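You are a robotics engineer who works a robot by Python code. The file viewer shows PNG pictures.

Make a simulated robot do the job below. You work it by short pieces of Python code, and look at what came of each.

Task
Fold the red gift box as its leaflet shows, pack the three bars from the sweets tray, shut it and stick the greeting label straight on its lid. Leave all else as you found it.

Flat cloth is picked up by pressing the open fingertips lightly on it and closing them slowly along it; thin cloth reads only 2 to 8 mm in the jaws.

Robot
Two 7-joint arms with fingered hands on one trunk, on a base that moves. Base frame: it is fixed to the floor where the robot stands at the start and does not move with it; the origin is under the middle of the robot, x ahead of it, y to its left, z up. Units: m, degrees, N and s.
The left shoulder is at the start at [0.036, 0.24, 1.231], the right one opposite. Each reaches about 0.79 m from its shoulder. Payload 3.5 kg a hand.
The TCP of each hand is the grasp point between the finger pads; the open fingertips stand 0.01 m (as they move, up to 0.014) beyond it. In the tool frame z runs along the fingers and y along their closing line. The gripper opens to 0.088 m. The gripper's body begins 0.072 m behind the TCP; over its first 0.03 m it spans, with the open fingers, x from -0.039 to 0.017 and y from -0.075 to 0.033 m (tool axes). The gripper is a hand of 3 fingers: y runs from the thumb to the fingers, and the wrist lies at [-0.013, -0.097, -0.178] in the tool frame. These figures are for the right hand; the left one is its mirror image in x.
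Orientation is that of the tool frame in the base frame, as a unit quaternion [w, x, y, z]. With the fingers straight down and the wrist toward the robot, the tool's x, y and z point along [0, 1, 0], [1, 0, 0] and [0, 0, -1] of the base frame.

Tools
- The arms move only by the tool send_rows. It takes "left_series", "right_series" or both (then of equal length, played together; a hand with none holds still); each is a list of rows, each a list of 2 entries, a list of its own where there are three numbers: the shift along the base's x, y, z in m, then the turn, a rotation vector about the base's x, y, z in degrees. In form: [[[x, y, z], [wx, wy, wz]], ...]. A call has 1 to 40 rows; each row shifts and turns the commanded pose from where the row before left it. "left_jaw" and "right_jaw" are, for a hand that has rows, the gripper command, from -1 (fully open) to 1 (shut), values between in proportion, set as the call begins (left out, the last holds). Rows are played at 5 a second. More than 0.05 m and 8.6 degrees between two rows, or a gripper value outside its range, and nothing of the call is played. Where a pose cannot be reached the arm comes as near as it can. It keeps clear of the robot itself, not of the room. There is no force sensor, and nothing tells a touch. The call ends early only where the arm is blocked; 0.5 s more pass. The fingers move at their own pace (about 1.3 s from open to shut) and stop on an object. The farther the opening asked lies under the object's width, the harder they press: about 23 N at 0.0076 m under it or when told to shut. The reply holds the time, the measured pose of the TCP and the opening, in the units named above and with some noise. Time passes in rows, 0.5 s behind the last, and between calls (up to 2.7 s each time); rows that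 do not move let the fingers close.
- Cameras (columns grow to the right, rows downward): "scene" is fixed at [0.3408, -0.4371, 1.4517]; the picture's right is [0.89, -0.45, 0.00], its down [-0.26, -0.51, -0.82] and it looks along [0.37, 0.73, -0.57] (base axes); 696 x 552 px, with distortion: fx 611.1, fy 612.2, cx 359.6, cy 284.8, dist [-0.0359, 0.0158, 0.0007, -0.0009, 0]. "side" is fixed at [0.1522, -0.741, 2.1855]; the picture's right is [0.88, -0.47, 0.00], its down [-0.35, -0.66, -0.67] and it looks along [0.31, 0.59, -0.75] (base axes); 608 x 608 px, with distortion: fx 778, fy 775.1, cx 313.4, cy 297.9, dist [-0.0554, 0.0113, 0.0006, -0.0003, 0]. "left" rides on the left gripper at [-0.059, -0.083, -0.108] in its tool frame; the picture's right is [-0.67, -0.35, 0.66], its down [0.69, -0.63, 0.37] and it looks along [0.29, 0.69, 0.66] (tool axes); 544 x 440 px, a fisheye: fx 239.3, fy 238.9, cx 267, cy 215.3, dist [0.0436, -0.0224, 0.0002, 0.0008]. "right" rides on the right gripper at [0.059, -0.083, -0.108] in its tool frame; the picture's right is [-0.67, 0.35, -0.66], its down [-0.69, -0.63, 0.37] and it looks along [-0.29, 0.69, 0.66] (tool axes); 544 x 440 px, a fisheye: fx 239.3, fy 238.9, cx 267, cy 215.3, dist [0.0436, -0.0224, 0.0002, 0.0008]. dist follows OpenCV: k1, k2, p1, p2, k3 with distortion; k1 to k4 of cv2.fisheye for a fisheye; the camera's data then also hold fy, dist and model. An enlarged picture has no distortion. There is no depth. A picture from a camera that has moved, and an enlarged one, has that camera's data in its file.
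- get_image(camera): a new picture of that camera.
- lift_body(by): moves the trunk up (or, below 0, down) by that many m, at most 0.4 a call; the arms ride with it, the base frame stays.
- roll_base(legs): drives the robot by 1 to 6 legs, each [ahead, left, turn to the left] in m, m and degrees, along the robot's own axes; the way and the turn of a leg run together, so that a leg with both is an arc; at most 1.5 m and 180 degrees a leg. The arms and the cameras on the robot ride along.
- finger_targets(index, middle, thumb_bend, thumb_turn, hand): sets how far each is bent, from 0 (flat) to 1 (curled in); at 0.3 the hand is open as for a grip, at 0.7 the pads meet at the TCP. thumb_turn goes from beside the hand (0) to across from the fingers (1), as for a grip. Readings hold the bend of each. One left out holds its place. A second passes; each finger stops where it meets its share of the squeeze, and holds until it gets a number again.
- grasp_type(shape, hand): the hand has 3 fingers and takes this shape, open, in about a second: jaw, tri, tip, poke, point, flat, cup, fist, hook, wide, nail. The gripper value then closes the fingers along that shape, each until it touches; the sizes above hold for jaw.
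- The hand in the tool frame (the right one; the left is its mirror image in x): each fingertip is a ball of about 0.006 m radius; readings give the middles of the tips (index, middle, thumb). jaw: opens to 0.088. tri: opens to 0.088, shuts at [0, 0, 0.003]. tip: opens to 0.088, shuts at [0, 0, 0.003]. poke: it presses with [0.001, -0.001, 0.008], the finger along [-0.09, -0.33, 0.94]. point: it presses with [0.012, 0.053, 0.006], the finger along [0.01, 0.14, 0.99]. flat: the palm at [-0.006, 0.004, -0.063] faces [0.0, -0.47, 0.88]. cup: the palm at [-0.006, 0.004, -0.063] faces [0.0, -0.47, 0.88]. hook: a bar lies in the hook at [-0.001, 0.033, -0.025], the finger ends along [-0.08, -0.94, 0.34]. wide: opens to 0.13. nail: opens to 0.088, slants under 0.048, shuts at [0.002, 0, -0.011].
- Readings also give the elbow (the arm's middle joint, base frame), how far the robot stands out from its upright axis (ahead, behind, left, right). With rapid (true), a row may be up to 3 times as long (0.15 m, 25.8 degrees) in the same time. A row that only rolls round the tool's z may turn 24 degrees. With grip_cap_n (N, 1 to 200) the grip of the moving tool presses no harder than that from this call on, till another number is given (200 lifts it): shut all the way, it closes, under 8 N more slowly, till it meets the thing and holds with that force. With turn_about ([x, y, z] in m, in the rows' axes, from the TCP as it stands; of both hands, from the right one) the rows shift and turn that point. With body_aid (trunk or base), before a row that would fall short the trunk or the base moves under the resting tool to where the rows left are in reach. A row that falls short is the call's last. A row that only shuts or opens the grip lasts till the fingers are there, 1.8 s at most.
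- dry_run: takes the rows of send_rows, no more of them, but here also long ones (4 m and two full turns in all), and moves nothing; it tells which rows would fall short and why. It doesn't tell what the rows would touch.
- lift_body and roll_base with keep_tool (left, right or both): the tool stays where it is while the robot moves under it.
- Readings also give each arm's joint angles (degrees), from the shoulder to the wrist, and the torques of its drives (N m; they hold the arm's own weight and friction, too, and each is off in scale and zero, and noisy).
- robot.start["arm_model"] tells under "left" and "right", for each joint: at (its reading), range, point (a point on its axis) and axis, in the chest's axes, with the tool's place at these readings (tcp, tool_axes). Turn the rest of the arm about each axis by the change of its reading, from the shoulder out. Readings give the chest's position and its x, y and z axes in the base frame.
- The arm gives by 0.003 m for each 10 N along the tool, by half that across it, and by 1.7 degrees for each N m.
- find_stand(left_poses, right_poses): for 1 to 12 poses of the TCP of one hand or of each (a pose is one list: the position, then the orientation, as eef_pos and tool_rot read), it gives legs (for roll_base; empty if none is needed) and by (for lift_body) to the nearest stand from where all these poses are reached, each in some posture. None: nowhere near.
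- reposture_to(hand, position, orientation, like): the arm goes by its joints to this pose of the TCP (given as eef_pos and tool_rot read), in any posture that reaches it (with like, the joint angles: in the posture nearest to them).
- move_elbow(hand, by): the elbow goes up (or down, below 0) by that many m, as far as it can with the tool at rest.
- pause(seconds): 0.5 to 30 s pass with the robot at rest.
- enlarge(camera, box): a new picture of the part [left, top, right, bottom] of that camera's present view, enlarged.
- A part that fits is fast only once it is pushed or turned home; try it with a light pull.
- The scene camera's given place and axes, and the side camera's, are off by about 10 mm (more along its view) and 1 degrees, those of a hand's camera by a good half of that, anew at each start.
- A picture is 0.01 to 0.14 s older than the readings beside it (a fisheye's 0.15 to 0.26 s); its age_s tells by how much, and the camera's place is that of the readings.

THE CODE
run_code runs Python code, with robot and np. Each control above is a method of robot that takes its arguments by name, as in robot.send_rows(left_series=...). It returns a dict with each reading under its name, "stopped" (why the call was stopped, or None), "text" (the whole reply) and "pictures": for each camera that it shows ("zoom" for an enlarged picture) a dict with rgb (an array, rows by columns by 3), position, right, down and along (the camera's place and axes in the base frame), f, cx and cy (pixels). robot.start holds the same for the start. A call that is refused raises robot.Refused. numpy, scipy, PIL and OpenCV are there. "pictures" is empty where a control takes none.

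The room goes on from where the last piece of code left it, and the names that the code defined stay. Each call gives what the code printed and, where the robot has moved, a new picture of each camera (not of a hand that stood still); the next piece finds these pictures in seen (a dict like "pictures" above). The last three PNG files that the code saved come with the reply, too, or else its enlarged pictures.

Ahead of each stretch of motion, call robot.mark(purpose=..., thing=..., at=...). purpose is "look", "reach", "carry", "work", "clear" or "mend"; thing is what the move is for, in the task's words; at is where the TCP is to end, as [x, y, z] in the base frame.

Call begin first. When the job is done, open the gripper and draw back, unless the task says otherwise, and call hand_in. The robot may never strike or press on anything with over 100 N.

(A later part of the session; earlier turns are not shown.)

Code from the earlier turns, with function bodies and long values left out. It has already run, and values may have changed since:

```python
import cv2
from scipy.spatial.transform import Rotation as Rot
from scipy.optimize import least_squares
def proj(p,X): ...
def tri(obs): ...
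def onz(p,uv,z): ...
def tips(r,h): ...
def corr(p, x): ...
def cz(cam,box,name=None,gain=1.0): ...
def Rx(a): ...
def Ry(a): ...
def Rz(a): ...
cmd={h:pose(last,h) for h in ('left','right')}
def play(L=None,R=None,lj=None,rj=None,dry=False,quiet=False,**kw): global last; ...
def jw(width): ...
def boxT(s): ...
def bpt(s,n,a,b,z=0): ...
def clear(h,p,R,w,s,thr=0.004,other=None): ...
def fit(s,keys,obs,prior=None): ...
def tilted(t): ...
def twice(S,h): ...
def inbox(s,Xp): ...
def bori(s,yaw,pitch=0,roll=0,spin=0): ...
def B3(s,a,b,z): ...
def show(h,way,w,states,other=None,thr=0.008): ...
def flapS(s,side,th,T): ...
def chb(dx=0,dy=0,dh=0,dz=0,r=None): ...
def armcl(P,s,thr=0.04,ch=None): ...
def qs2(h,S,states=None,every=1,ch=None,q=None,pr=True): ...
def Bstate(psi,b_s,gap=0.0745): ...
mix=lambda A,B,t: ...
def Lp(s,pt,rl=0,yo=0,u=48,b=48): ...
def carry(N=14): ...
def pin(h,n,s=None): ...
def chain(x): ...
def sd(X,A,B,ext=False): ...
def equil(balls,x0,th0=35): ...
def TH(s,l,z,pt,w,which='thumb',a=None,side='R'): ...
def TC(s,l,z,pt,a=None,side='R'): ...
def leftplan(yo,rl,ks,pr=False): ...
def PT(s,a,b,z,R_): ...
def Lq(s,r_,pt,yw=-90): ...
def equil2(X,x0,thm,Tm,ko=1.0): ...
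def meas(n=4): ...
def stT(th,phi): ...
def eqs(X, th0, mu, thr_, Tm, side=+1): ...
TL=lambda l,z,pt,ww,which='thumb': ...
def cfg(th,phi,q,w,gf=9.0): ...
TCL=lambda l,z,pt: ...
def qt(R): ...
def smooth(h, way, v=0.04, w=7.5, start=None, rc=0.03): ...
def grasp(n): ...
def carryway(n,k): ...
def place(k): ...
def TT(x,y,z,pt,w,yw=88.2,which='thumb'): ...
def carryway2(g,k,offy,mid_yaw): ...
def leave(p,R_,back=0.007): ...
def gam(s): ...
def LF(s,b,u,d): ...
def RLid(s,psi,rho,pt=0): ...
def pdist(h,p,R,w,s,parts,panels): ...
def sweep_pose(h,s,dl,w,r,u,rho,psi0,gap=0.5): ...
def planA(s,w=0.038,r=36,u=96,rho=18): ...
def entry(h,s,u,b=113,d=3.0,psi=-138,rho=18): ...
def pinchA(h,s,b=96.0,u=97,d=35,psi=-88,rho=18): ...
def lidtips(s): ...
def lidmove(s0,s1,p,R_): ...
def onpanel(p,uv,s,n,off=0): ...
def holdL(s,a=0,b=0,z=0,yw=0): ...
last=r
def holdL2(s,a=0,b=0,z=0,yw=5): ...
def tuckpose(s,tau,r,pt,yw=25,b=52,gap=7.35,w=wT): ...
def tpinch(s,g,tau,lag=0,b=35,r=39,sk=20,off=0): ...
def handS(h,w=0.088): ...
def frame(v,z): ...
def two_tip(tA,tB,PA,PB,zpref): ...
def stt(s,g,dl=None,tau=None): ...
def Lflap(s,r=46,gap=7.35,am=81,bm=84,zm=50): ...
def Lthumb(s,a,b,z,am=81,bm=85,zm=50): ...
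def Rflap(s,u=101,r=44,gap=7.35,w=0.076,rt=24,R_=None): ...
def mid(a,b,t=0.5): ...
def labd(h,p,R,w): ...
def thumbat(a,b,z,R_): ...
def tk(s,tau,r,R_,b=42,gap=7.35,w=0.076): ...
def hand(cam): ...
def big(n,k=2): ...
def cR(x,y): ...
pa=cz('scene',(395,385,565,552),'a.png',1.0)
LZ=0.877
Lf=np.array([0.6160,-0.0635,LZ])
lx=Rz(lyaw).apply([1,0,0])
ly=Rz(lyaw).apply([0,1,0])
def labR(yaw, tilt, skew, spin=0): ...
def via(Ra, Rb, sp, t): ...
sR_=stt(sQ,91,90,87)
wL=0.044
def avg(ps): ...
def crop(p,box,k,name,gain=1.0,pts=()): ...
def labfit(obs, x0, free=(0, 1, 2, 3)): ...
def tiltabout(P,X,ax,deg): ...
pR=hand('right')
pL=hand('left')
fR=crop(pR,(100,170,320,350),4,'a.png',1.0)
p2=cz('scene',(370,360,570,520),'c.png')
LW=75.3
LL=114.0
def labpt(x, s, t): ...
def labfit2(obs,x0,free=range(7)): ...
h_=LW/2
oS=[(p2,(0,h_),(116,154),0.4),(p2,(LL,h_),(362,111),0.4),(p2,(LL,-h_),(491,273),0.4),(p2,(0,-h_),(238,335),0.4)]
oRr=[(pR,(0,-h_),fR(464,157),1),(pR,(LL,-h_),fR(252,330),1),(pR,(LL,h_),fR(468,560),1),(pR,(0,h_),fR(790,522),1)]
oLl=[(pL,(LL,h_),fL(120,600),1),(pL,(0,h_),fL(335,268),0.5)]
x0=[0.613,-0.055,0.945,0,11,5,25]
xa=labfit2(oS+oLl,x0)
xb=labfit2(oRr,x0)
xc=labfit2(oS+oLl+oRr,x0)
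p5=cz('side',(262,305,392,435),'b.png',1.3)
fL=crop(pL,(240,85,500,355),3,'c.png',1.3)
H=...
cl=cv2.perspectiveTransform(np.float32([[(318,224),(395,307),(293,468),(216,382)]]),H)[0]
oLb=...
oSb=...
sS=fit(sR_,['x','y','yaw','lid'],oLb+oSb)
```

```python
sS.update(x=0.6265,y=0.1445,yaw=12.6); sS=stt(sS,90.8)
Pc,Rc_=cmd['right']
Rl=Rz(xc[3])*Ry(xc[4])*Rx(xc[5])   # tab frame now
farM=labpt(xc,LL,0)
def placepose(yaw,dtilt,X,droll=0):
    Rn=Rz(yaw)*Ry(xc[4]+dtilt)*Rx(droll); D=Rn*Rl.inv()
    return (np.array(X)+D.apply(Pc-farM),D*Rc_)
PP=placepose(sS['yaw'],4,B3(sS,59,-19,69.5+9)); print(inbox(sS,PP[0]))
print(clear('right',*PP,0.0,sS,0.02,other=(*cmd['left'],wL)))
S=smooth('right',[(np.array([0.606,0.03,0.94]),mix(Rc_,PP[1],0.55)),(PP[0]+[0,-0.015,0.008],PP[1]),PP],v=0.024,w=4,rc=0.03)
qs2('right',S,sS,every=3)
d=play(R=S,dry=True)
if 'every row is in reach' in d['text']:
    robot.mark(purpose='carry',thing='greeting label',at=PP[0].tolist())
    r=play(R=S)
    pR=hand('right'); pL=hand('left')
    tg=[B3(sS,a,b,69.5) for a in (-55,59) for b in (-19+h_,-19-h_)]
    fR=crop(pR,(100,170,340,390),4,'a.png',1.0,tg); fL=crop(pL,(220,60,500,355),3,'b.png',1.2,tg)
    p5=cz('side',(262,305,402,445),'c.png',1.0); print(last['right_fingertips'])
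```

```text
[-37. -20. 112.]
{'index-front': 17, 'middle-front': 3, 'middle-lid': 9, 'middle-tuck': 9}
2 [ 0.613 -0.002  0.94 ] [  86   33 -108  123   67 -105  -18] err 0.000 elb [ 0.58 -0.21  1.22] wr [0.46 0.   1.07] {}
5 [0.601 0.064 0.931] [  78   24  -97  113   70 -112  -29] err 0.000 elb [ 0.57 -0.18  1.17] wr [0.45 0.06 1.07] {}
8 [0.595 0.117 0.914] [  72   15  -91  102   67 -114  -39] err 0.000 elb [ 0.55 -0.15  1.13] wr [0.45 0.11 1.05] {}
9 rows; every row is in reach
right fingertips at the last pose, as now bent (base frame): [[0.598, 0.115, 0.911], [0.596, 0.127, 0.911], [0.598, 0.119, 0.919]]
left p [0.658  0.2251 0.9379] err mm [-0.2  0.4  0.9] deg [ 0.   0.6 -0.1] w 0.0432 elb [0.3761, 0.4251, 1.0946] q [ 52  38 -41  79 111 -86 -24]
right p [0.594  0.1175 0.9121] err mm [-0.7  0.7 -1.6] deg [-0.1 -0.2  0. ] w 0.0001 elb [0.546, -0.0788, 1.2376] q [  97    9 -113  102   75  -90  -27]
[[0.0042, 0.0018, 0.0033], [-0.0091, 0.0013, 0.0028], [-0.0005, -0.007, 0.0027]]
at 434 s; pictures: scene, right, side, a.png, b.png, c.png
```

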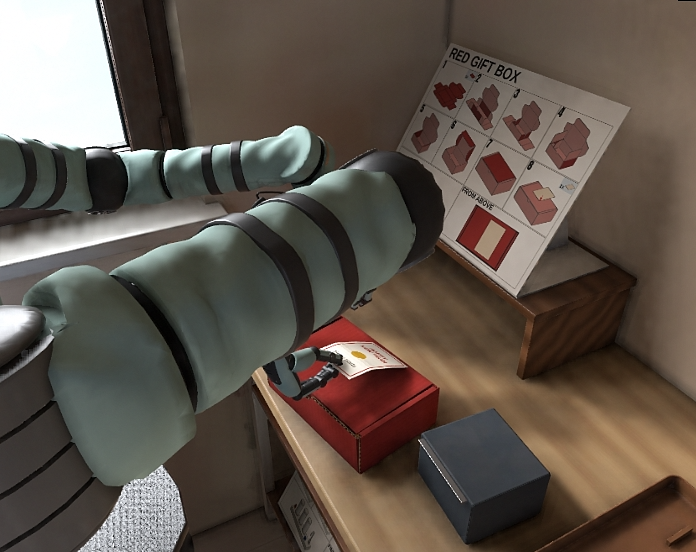

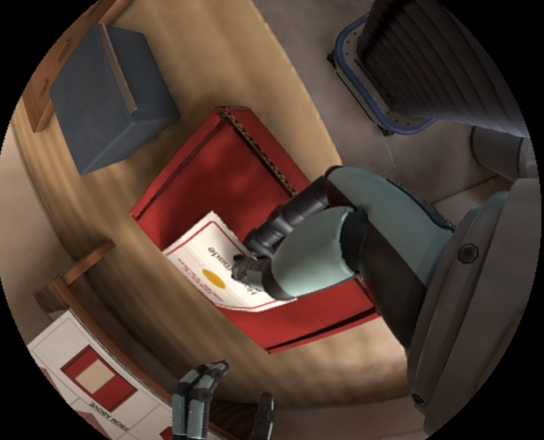

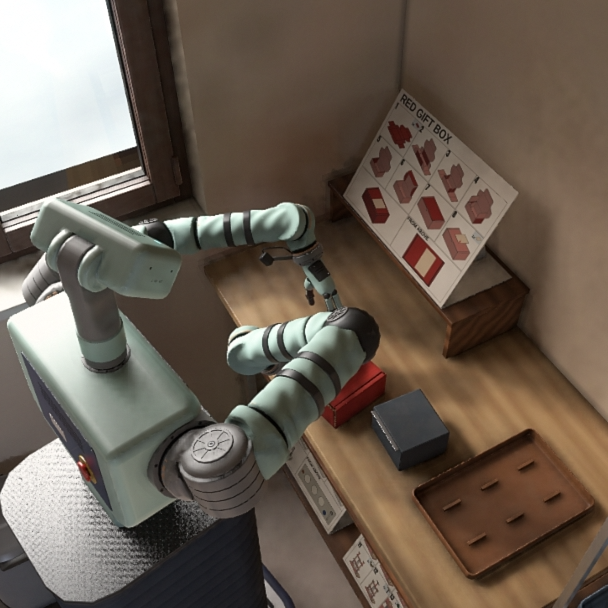

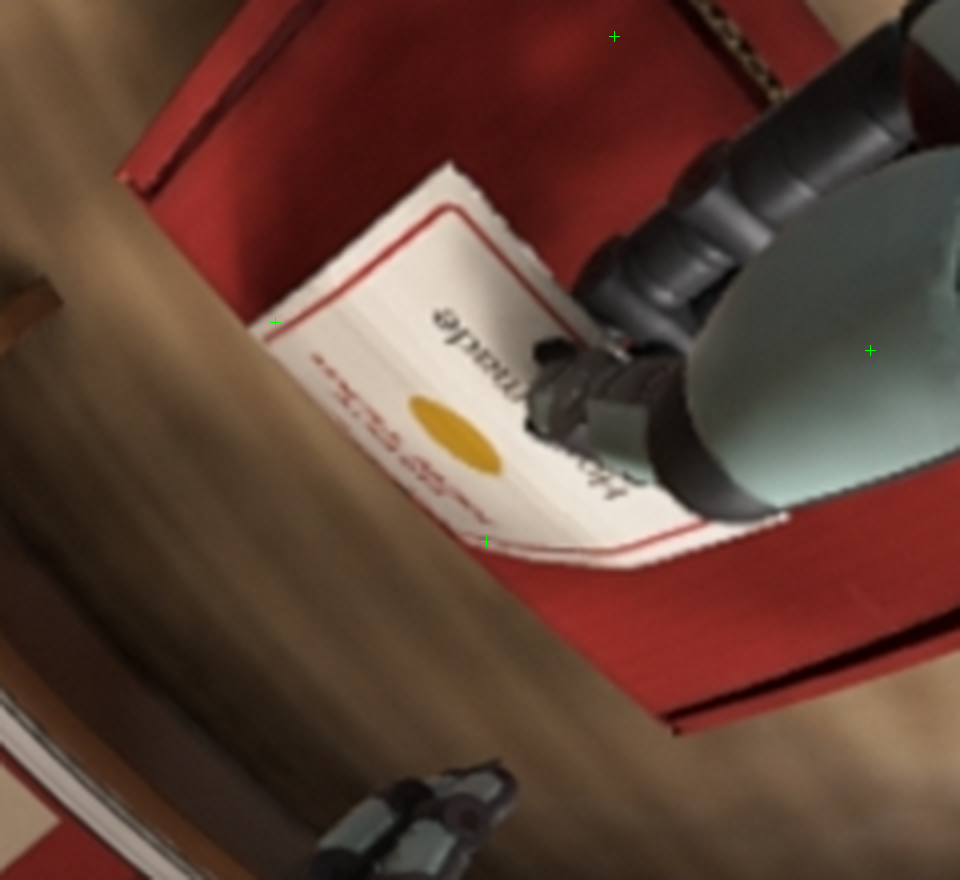

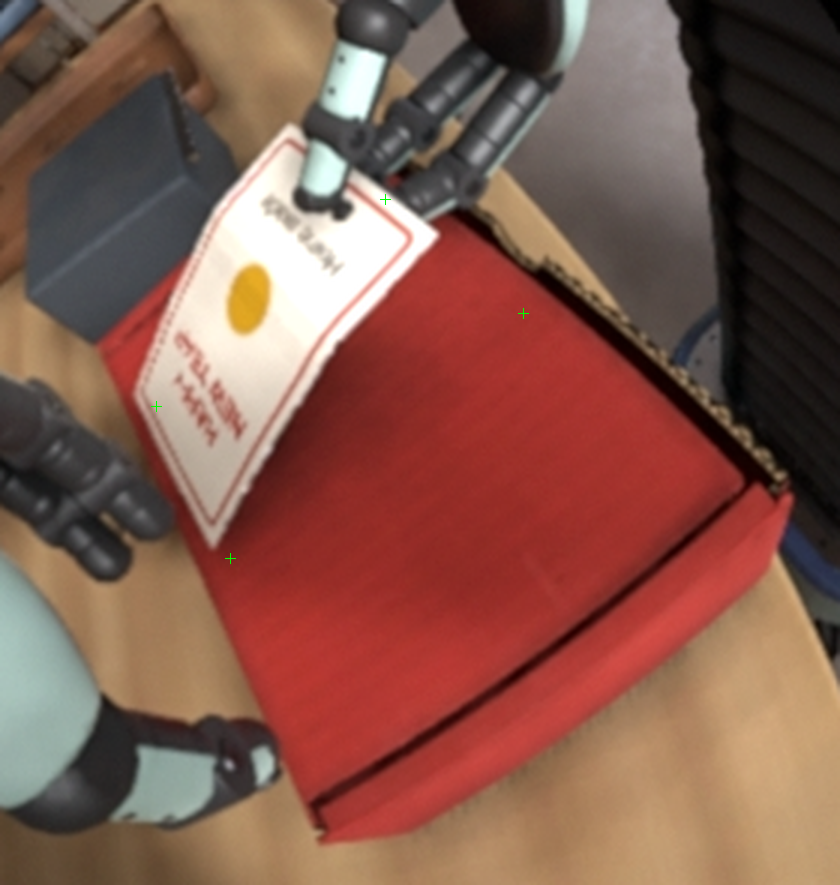

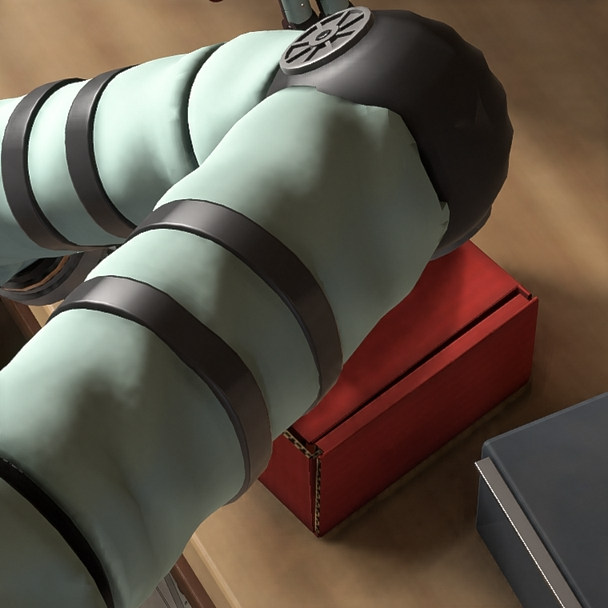

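```python
p6=cz('scene',(295,310,445,480),'a.png',1.25); p7=cz('scene',(315,325,415,395),'b.png',1.0)
fR2=crop(pR,(110,90,390,370),3,'c.png',1.4)
```

```text
at 434 s; pictures: a.png, b.png, c.png
```

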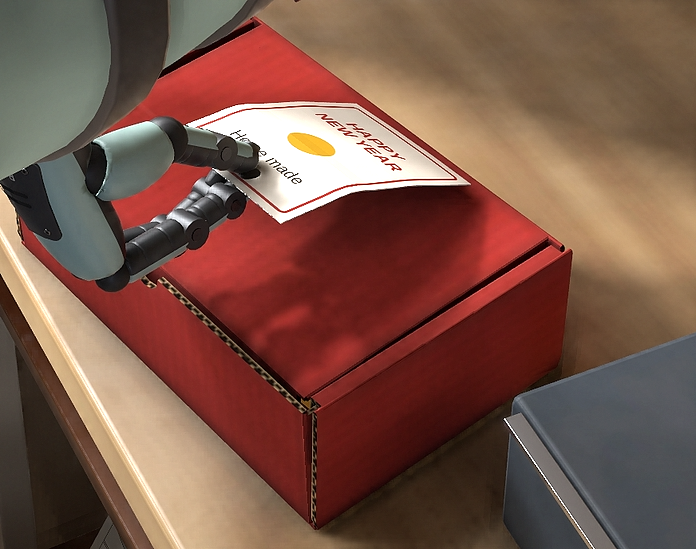

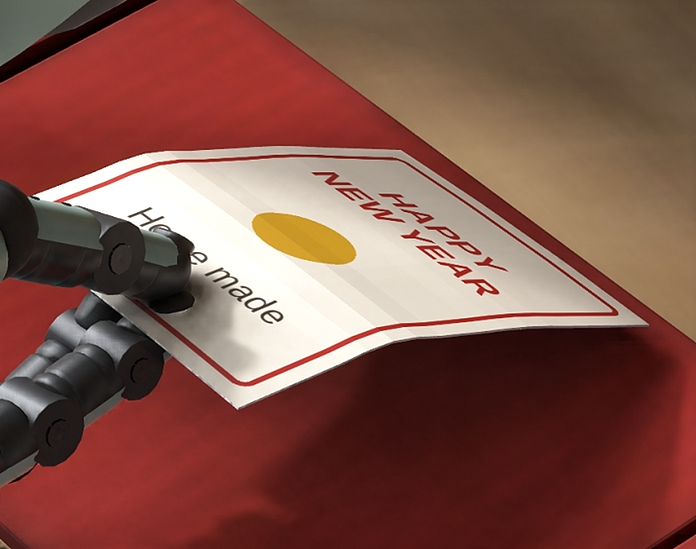

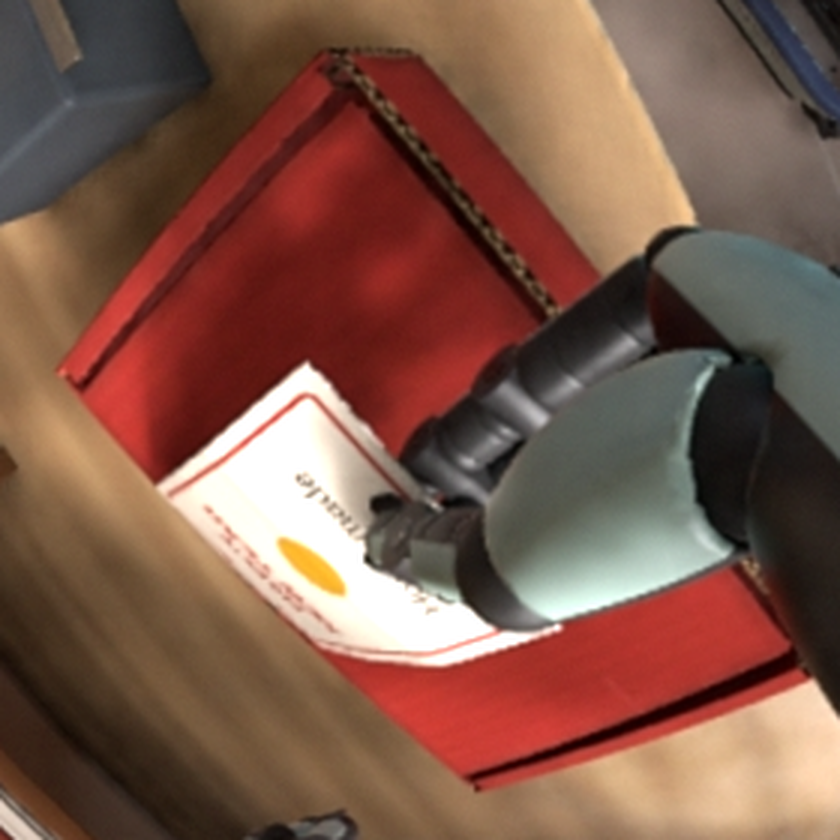

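```python
def reg(p,pts,s):
    # move the camera a little so that the box's corners fall on the picked pixels
    def res(v):
        q=corr(p,np.r_[v[:3]*1e-3,np.radians(v[3:])]); return np.r_[np.concatenate([(proj(q,bpt(s,n,*ab))-np.array(uv))*240/p['f']*(1 if p.get('model') else 2.5) for n,ab,uv in pts]),v[:3]*0.1,v[3:]*0.8]
    r_=least_squares(res,np.zeros(6)); print('reg',np.round(r_.x,1),np.round(r_.fun[:2*len(pts)],1)); return corr(p,np.r_[r_.x[:3]*1e-3,np.radians(r_.x[3:])])
e=-1.3
qS=reg(p6,[('oR',(70.5,-175,e),(572,251)),('oR',(-70.5,-175,e),(317,414)),('oR',(-70.5,-107,e),(315,530)),('oR',(70.5,-107,e),(560,366)),('lid',(137,97,e),(262,23)),('lid',(137,-97,e),(549,243)),('lid',(270,-97,e),(308,397))],sS)
qR=reg(pR,[('oR',(70.5,-175,e),fR2(58,374)),('oR',(-70.5,-175,e),fR2(325,50)),('oR',(-70.5,-107,e),fR2(416,54)),('oL',(70.5,175,e),fR2(478,790)),('oL',(-70.5,175,e),fR2(810,677)),('lid',(270,-97,e),fR2(356,97))],sS)
qL=reg(pL,[('oR',(70.5,-175,e),fL(99,347)),('oL',(-70.5,175,e),fL(793,495)),('oL',(70.5,175,e),fL(322,843)),('lid',(270,97,e),fL(746,484)),('oL',(-70.5,107,e),fL(772,568)),('oR',(-70.5,-175,e),(240+278.5/3-0.5,85+47.5/3-0.5))],sS)
def inb(s,X): R_,t=boxT(s)['floor']; return np.round((np.array(X)-t)@R_*1000,1)
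for nm,ob in (('far right',[(qS,(470,184)),(qL,fL(134,393)),(qR,fR2(157,487))]),('far left',[(qS,(356,103)),(qL,fL(214,548)),(qR,fR2(322,650))]),('front right',[(qS,(281,223)),(qL,fL(291,124)),(qR,fR2(307,362))]),('front left',[(qL,fL(438,235)),(qR,fR2(563,628))]),('circle',[(qS,(312,145)),(qL,fL(249,299)),(qR,fR2(312,567))])):
    X,er=tri(ob); print(nm,inb(sS,X),er)
```

```text
reg [-4.3 -1.5 -1.7 -0.1  0.4  0.2] [-0.7  0.7 -0.9  1.3 -0.4  1.1 -0.6 -0.1  0.9  0.4  0.6 -2.   1.  -1.5]
reg [-1.4  3.  -2.3  0.4  0.9 -0. ] [-0.4 -1.4  3.  -0.5  2.  -0.7 -2.2  0.5  2.7 -2.  -4.9  3.5]
reg [ 1.4  0.7  1.8 -0.1 -0.   0.5] [-0.1  0.7  1.  -0.5  0.5  0.3 -1.6 -0.4 -0.6  1.   0.8 -1.1]
far right [ 59.9 -57.4  77.6] [0.0004, 0.0007, 0.001]
far left [59.7 18.  75.1] [0.0007, 0.0003, 0.0009]
front right [-43.9 -56.4 116. ] [0.0004, 0.0005, 0.0006]
front left [-44.4  19.  113.3] [0.0006, 0.0006]
circle [  2.7 -19.1 106. ] [0.0004, 0.0001, 0.0004]
at 434 s; pictures: none, as the robot has not moved
```

```python
ea=Rz(sS['yaw']).apply([1,0,0]); eb=Rz(sS['yaw']).apply([0,1,0])
P0=cmd['right']; pin=P0[0]+P0[1].apply([0,-0.002,0.003])
def adj(da,db,dz,tilt,roll):
    D=Rot.from_rotvec(eb*np.radians(tilt))*Rot.from_rotvec(ea*np.radians(roll))
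    return (pin+ea*da/1000+eb*db/1000+[0,0,dz/1000]+D.apply(P0[0]-pin),D*P0[1])
SRr=[adj(0,0,0,0,0),adj(-0.3,-0.3,-1.5,0,1),adj(-0.5,-0.6,-4,0,2),adj(-0.7,-0.7,-6.5,0.3,2),adj(-1.5,-0.7,-8,3,2),adj(-2.5,-0.7,-9,7,2),adj(-3.2,-0.7,-9.7,11,2),adj(-3.5,-0.7,-10,13,2)]
RLp=bori(sS,-90,0,0)
def Lat(a,b,z): return (B3(sS,a,b,z)-RLp.apply([0,0,0.003]),RLp)
SLl=smooth('left',[Lat(48,-10,128),Lat(47,-19,97)],v=0.018,w=3,rc=0.03)
for i in range(8): 
    l=SLl[min(i,len(SLl)-1)]; print(inb(sS,l[0]),clear('right',*SRr[i],0.0,sS,0.012,other=(*l,wL)))
print(len(SLl),clear('left',*Lat(47,-19,73),wL,sS,0.0,other=(*SRr[-1],0.0)))
d=play(L=SLl,R=SRr,dry=True)
```

```text
[ 48.4  63.6 134.6] {'middle-front': 3, 'middle-lid': 9, 'middle-tuck': 9}
[ 48.3  48.1 133.9] {'middle-front': 1, 'middle-lid': 7, 'middle-tuck': 7}
[ 48.2  32.6 133.1] {'middle-front': -1, 'middle-lid': 5, 'middle-tuck': 5}
[ 48.1  17.1 132.3] {'index-front': 10, 'middle-front': -3, 'middle-lid': 4, 'middle-tuck': 4}
[ 48.    1.8 129.8] {'index-front': 11, 'middle-front': -1, 'middle-lid': 5, 'middle-tuck': 5}
[ 47.7 -11.2 121.8] {'middle-front': 2, 'middle-lid': 7, 'middle-tuck': 7}
[ 47.2 -16.8 107.5] {'middle-front': 5, 'middle-lid': 9, 'middle-tuck': 9}
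[ 47. -19. 100.] {'middle-front': 6, 'middle-lid': 10, 'middle-tuck': 10}
8 {'index-lid': -2, 'middle-lid': -2, 'thumb-lid': -2}
8 rows; every row is in reach
left fingertips at the last pose, as now bent (base frame): [[0.677, 0.108, 0.899], [0.691, 0.111, 0.899], [0.67, 0.165, 0.9]]
right fingertips at the last pose, as now bent (base frame): [[0.595, 0.111, 0.901], [0.592, 0.125, 0.901], [0.597, 0.118, 0.909]]
at 434 s; pictures: scene, side
```

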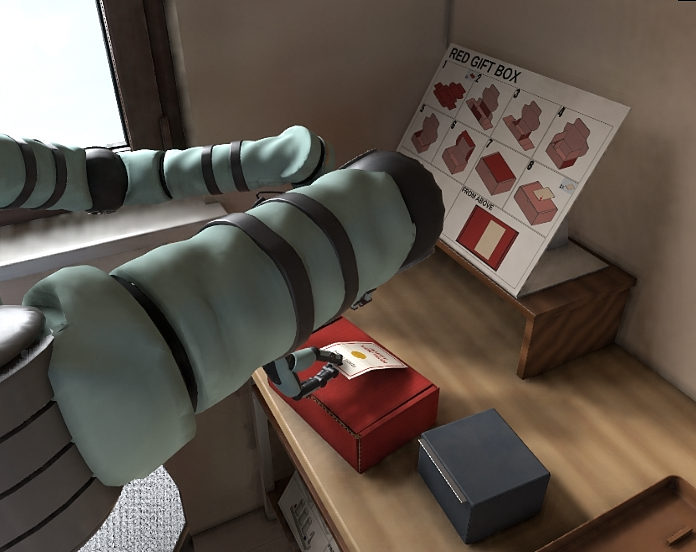

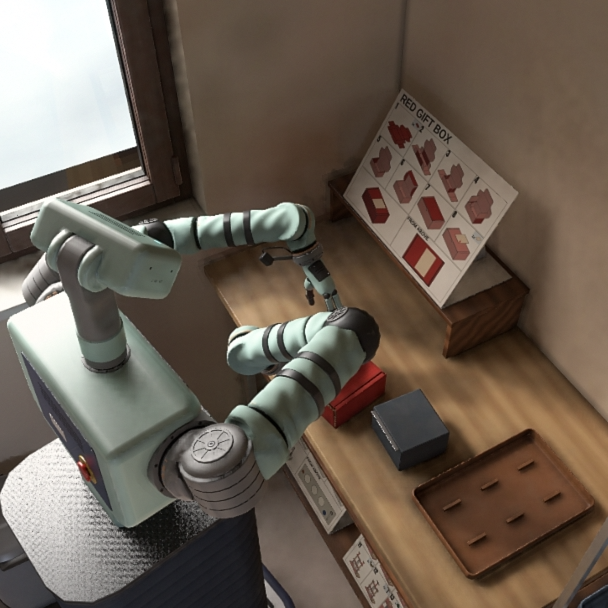

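```python
SRr=[adj(0,0,0,0,0),adj(0.6,-0.3,0,1,1),adj(1.6,-0.6,0,2.8,2),adj(2.2,-0.7,-0.5,4.5,2),adj(1.0,-0.7,-3,7,2),adj(-0.9,-0.7,-6,9.5,2),adj(-2.6,-0.7,-8.5,12,2),adj(-3.5,-0.7,-10,13,2)]
print([clear('right',*P,0.0,sS,0.012).get('middle-front') for P in SRr])
robot.mark(purpose='carry',thing='greeting label',at=SRr[-1][0].tolist())
r=play(L=SLl,R=SRr)
pR=hand('right'); pL=hand('left')
fR2=crop(pR,(110,90,390,370),3,'a.png',1.2,tg); fL=crop(pL,(180,60,500,400),3,'b.png',1.1,tg)
p6=cz('scene',(295,310,445,480)); p6=corr(p6,np.r_[np.array([-4.3,-1.5,-1.7])*1e-3,np.radians([-0.1,0.4,0.2])]); crop(p6,(100,0,600,420),2,'c.png',1.1,tg)
```

```text
[3, 3, 5, 6, 6, 6, 6, 6]
left p [0.676  0.1372 0.9031] err mm [-0.5  1.   1.1] deg [ 0.1  0.4 -0.1] w 0.0432 elb [0.4065, 0.3576, 1.0841] q [ 56  24 -45  69 104 -82 -28]
right p [0.5937 0.1162 0.9045] err mm [2.4 0.9 0. ] deg [ 0.2 -0.5 -0.1] w 0.0001 elb [0.5585, -0.1043, 1.2394] q [  96   15 -108  100   81  -80  -42]
at 436 s; pictures: scene, right, left, side, a.png, b.png, c.png
```

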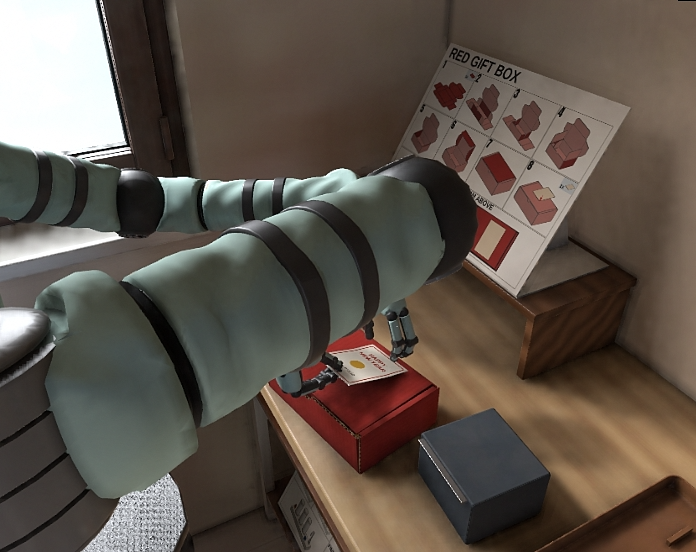

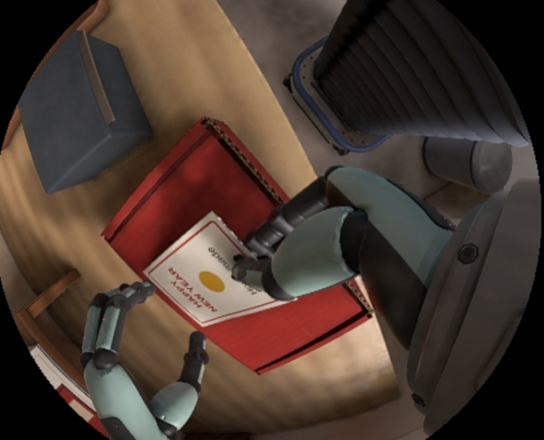

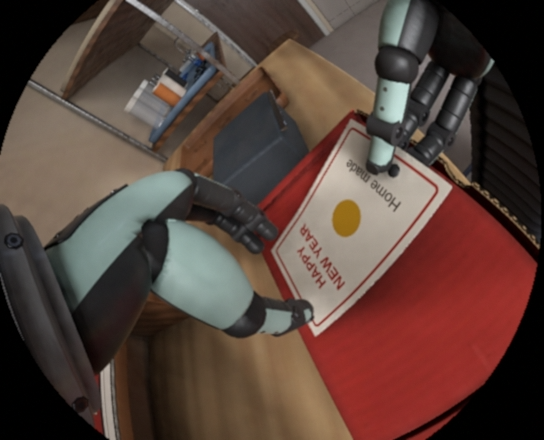

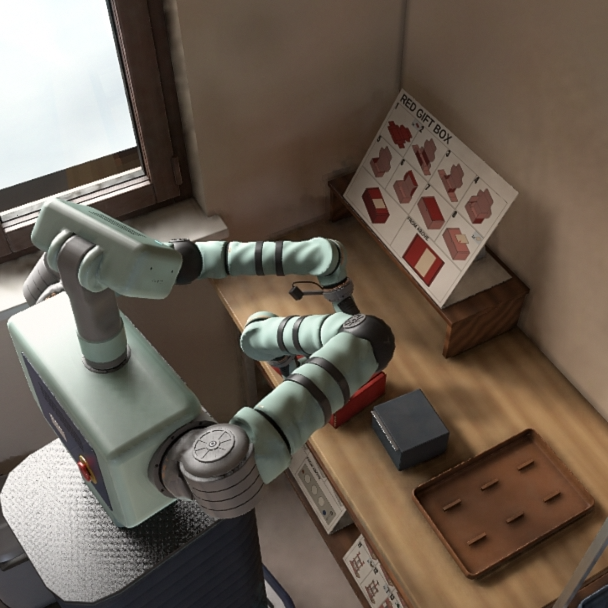

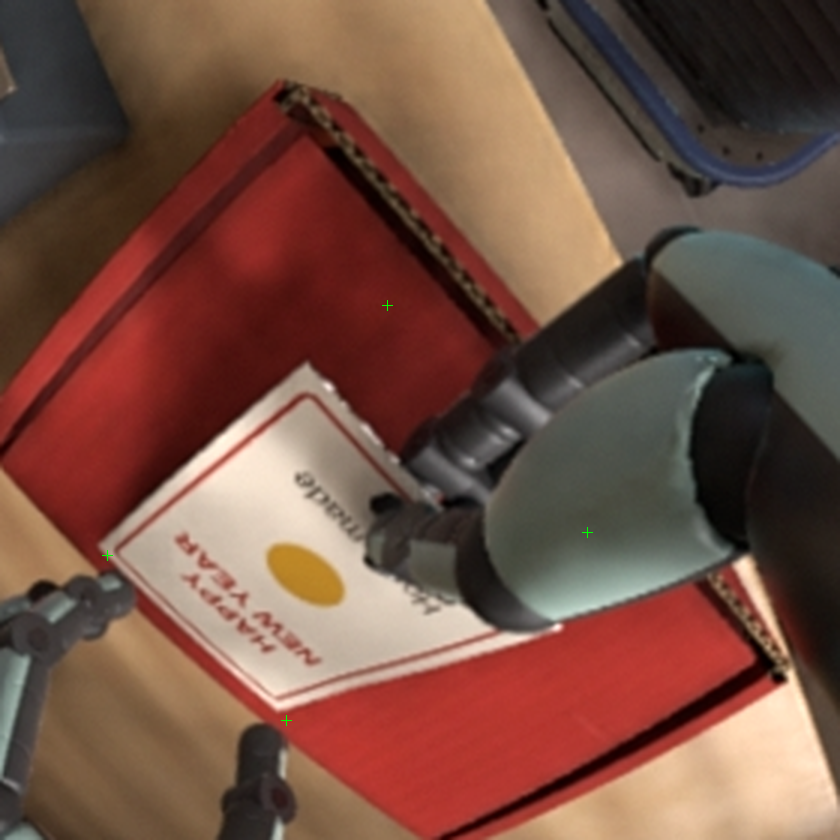

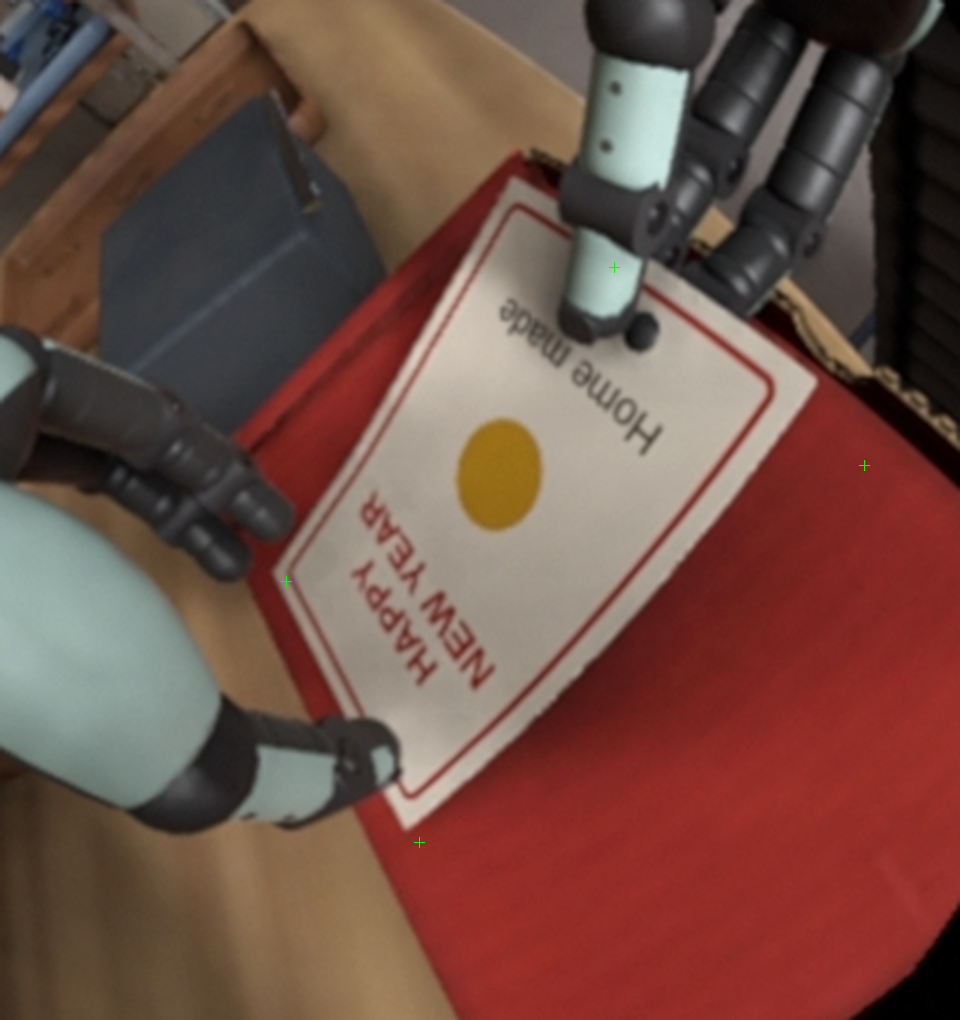

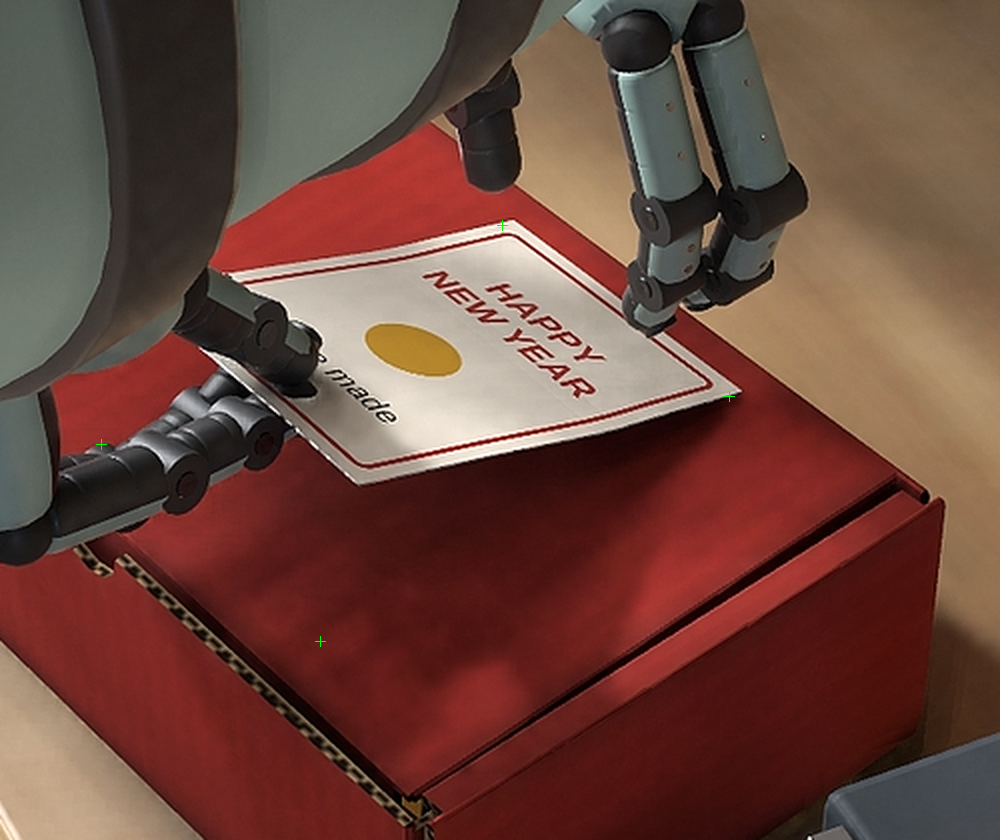

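```python
qR=reg(pR,[('oR',(70.5,-175,e),(101.5,236)),('oR',(-70.5,-175,e),fR2(280,80)),('oL',(70.5,175,e),(258,374.5)),('oL',(-70.5,175,e),fR2(789,680)),('lid',(270,-97,e),fR2(310,135)),('lid',(270,97,e),fR2(755,660))],sS)
def f6(x,y): return (100+(x+0.5)/2-0.5,(y+0.5)/2-0.5)
for nm,ob in (('far right',[(p6,f6(742,391)),(pL,fL(272,570)),(qR,fR2(100,546))]),('far left',[(p6,f6(512,220)),(pL,fL(407,830)),(qR,fR2(277,710))]),('front right',[(p6,f6(358,485)),(pL,fL(510,177)),(qR,fR2(307,362))]),('front left',[(pL,fL(818,381)),(qR,fR2(563,628))])):
    X,er=tri(ob); print(nm,inb(sS,X),er,[onpanel(p,uv,sS,'lid',-1.6).tolist() for p,uv in ob] if 'far' in nm else '')
for nm,ob in (('Lthumb',[(p6,f6(490,165)),(qR,fR2(262,745))]),): print(nm,inb(sS,tri(ob)[0]),inb(sS,tips(last,'left')[2]))
print(inb(sS,tips(last,'left')))
# lid's back edge as each camera sees it
print([onpanel(pL,fL(*uv),sS,'lid',-1.3).tolist() for uv in ((250,590),(355,810),(458,1018))],[onpanel(p6,f6(*uv),sS,'lid',-1.3).tolist() for uv in ((440,127),(560,220),(780,385),(895,476))])
```

```text
reg [-2.   3.3 -1.9 -0.   0.7  0.3] [-0.3 -0.9  3.7 -0.5  0.8 -0.2  0.8 -2.2 -4.1  1.2 -0.6  2.4]
far right [ 59.3 -59.1  72.6] [0.0008, 0.0008, 0.0014] [[145.0, -57.0], [146.0, -63.0], [146.0, -58.0]]
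far left [59.1 15.7 72.5] [0.0003, 0.0003, 0.0002] [[146.0, 19.0], [147.0, 15.0], [146.0, 17.0]]
front right [-46.  -59.2 109.9] [0.001, 0.0007, 0.0005] 
front left [-46.1  15.5 110.7] [0.0, 0.0] 
Lthumb [ 45.2   7.6 101.1] [46.7 10.4 98.6]
[[ 42.  -46.   97.8]
 [ 55.3 -46.7  98.1]
 [ 46.7  10.4  98.6]]
[[138.0, -63.0], [138.0, 4.0], [138.0, 56.0]] [[136.0, 56.0], [137.0, 12.0], [137.0, -61.0], [139.0, -97.0]]
at 436 s; pictures: none, as the robot has not moved
```

```python
SLl=[Lat(47,-19.5,z) for z in (92,84,78,74.5,72.5,72)]
SRr=[cmd['right'],cmd['right'],adj(-3.5,-0.4,-10.5,13,2),adj(-3.5,-0.2,-11,13,2)]
robot.mark(purpose='work',thing='greeting label',at=SLl[-1][0].tolist())
tq0=np.array(last['left_joint torques']) if 'left_joint torques' in last else None
r=play(L=SLl,R=SRr)
print([k for k in last if 'left' in k])
print(inb(sS,tips(last,'left')),last['left_fingertips'])
pR=hand('right'); pL=hand('left')
fR2=crop(pR,(90,90,390,390),3,'a.png',1.2,tg); fL=crop(pL,(180,60,500,400),3,'b.png',1.1,tg)
CS=np.r_[np.array([-4.3,-1.5,-1.7])*1e-3,np.radians([-0.1,0.4,0.2])]
p6=corr(cz('scene',(295,310,445,480)),CS); crop(p6,(100,0,600,420),2,'c.png',1.1,tg)
```

```text
left p [0.6766 0.1354 0.8808] err mm [-0.  -0.3  3.8] deg [0.1 0.4 0. ] w 0.0442 elb [0.4052, 0.3528, 1.0744] q [ 55  22 -45  66 102 -80 -31]
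right p [0.5925 0.1179 0.9047] err mm [1.3 2.1 1.2] deg [ 0.2 -0.4 -0.2] w 0.0001 elb [0.5563, -0.1059, 1.2426] q [  96   14 -109  100   81  -80  -42]
['left_eef_pos', 'left_tool_rot', 'left_width', 'left_shape', 'left_bend', 'left_fingertips', 'left_joint angles', 'left_joint torques', 'left_elbow', "left joints allow a turn about the tool's z of", 'trunk travel left (down, up)']
[[ 42.2 -47.9  75.5]
 [ 56.3 -46.6  75.5]
 [ 46.7  10.1  75.6]] [[-0.0047, 0.0281, 0.0033], [0.0094, 0.0268, 0.0032], [-0.0002, -0.0299, 0.0033]]
at 438 s; pictures: scene, left, side, a.png, b.png, c.png
```

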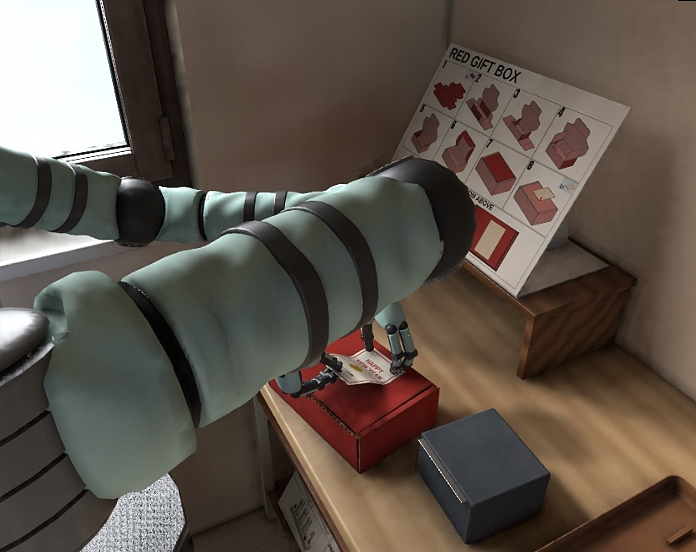

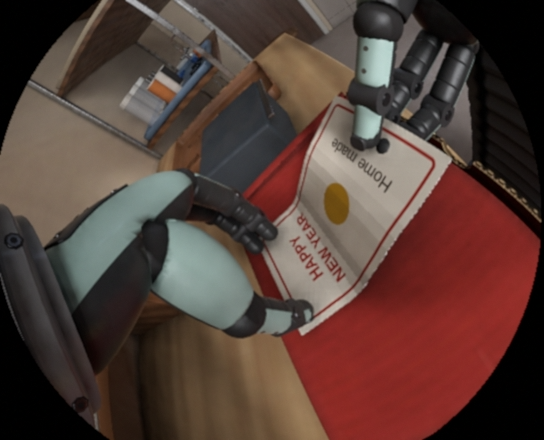

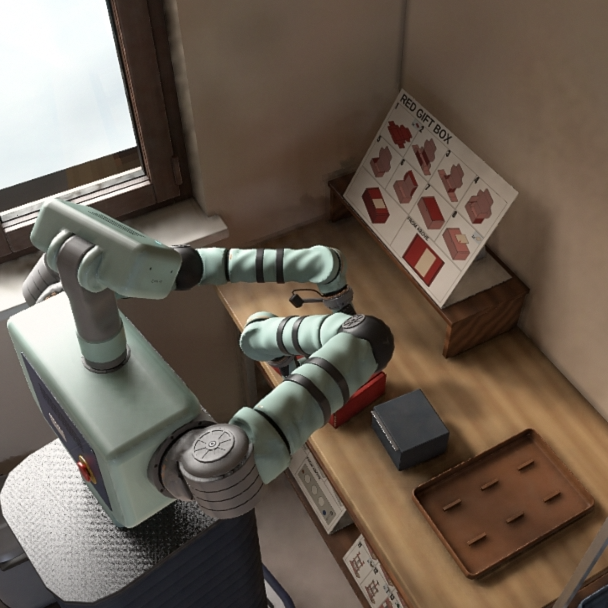

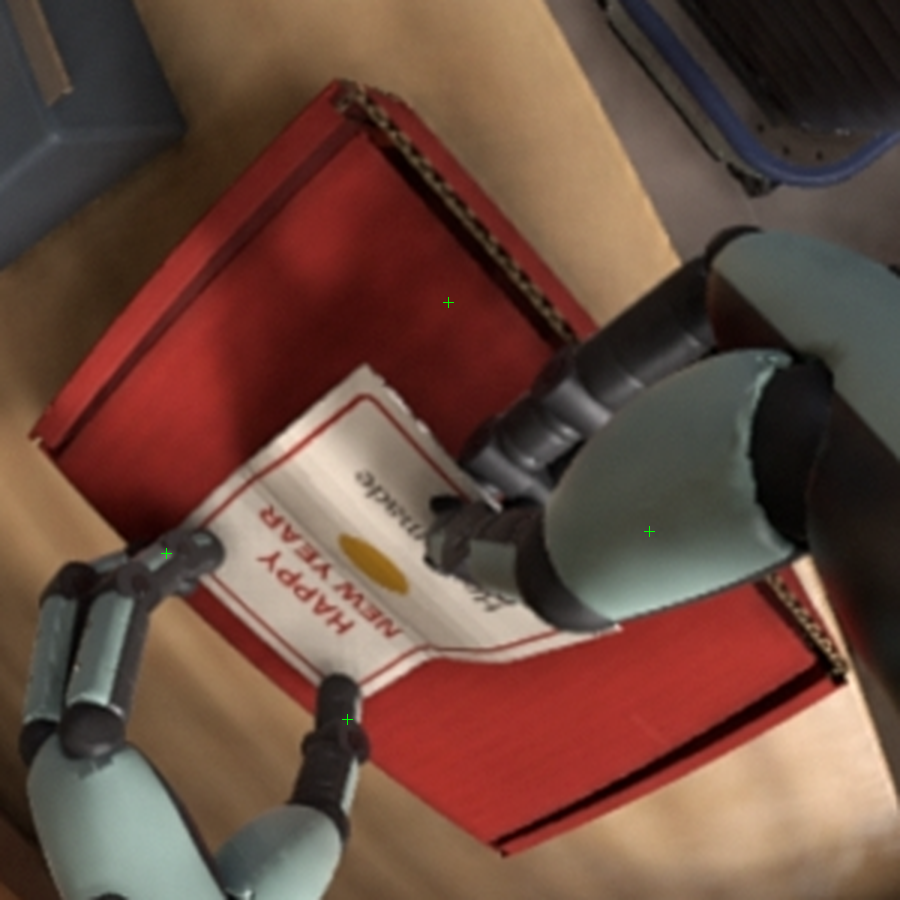

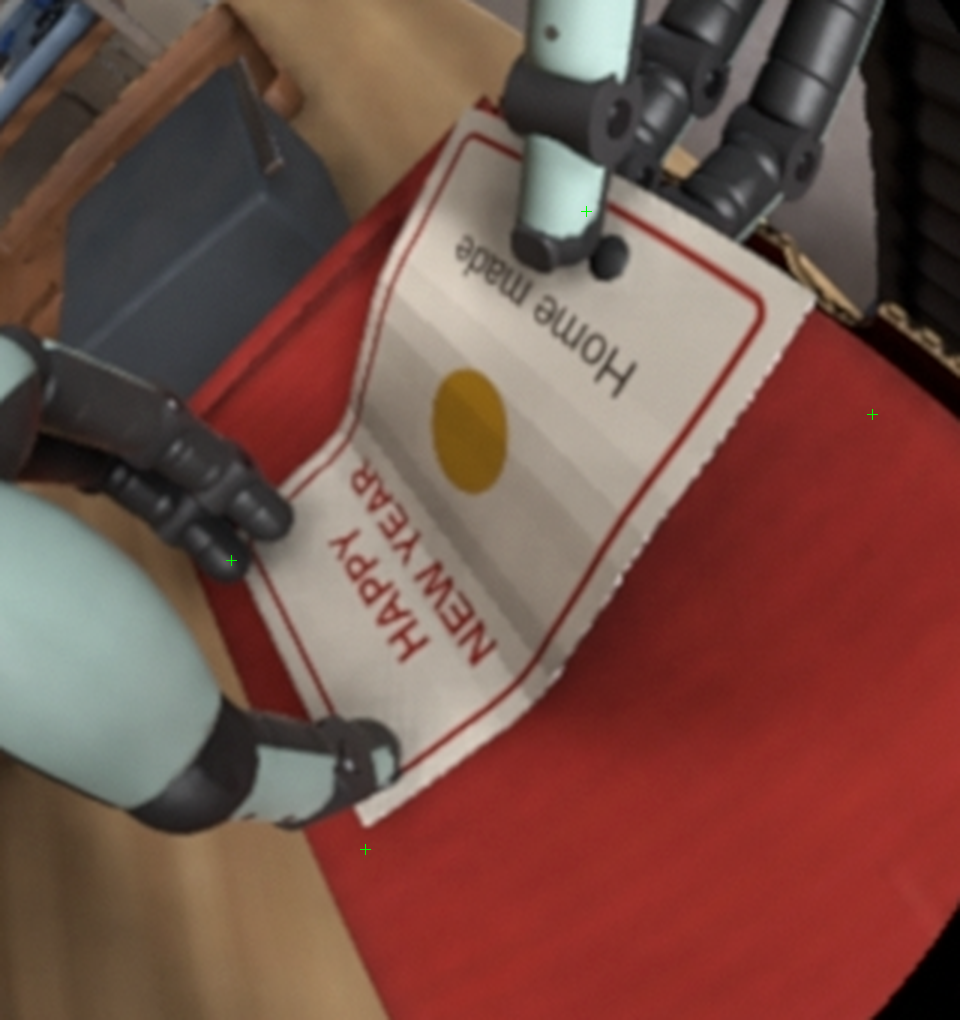

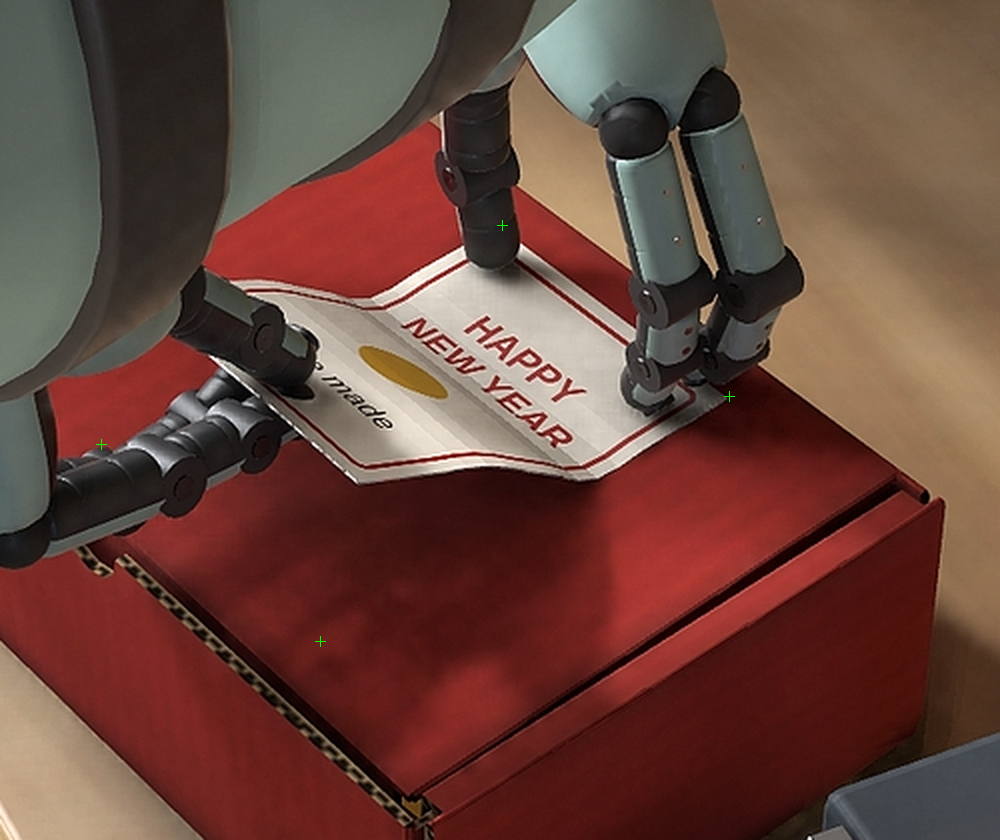

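```python
P1=cmd['right']
def rr_(da,dz): return (P1[0]+ea*da/1000+[0,0,dz/1000],P1[1])
S=[P1,rr_(0,0.5),rr_(0,1),rr_(-1,1.5),rr_(-6,2),rr_(-15,2.5),rr_(-27,3),rr_(-39,4.5),rr_(-47,6),rr_(-50,7)]
print([clear('right',*P,0.016,sS,0.012) for P in S[::2]])
robot.mark(purpose='clear',thing='greeting label',at=S[-1][0].tolist())
r=play(R=S,rj=jw(0.016))
pR=hand('right'); pL=hand('left')
fR2=crop(pR,(60,90,390,400),3,'a.png',1.2,tg); fL=crop(pL,(180,60,520,400),3,'b.png',1.1,tg)
p6=corr(cz('scene',(295,310,445,480)),CS); crop(p6,(100,0,600,420),2,'c.png',1.1,tg)
```

```text
[{'middle-front': 3, 'middle-lid': 7, 'middle-tuck': 7}, {'middle-front': 4, 'middle-lid': 7, 'middle-tuck': 7}, {'middle-front': 6, 'middle-lid': 10, 'middle-tuck': 10}, {}, {}]
left p [0.6764 0.1359 0.8807] err mm [-0.2  0.2  3.7] deg [-0.3  0.2  0. ] w 0.0441 elb [0.4052, 0.3528, 1.0744] q [ 55  22 -45  65 102 -80 -32]
right p [0.5428 0.1054 0.9104] err mm [ 0.4  0.5 -0.1] deg [ 0.2 -0.4 -0.2] w 0.0157 elb [0.5512, -0.094, 1.2515] q [  98   12 -109  109   82  -84  -31]
at 441 s; pictures: scene, right, side, a.png, b.png, c.png
```

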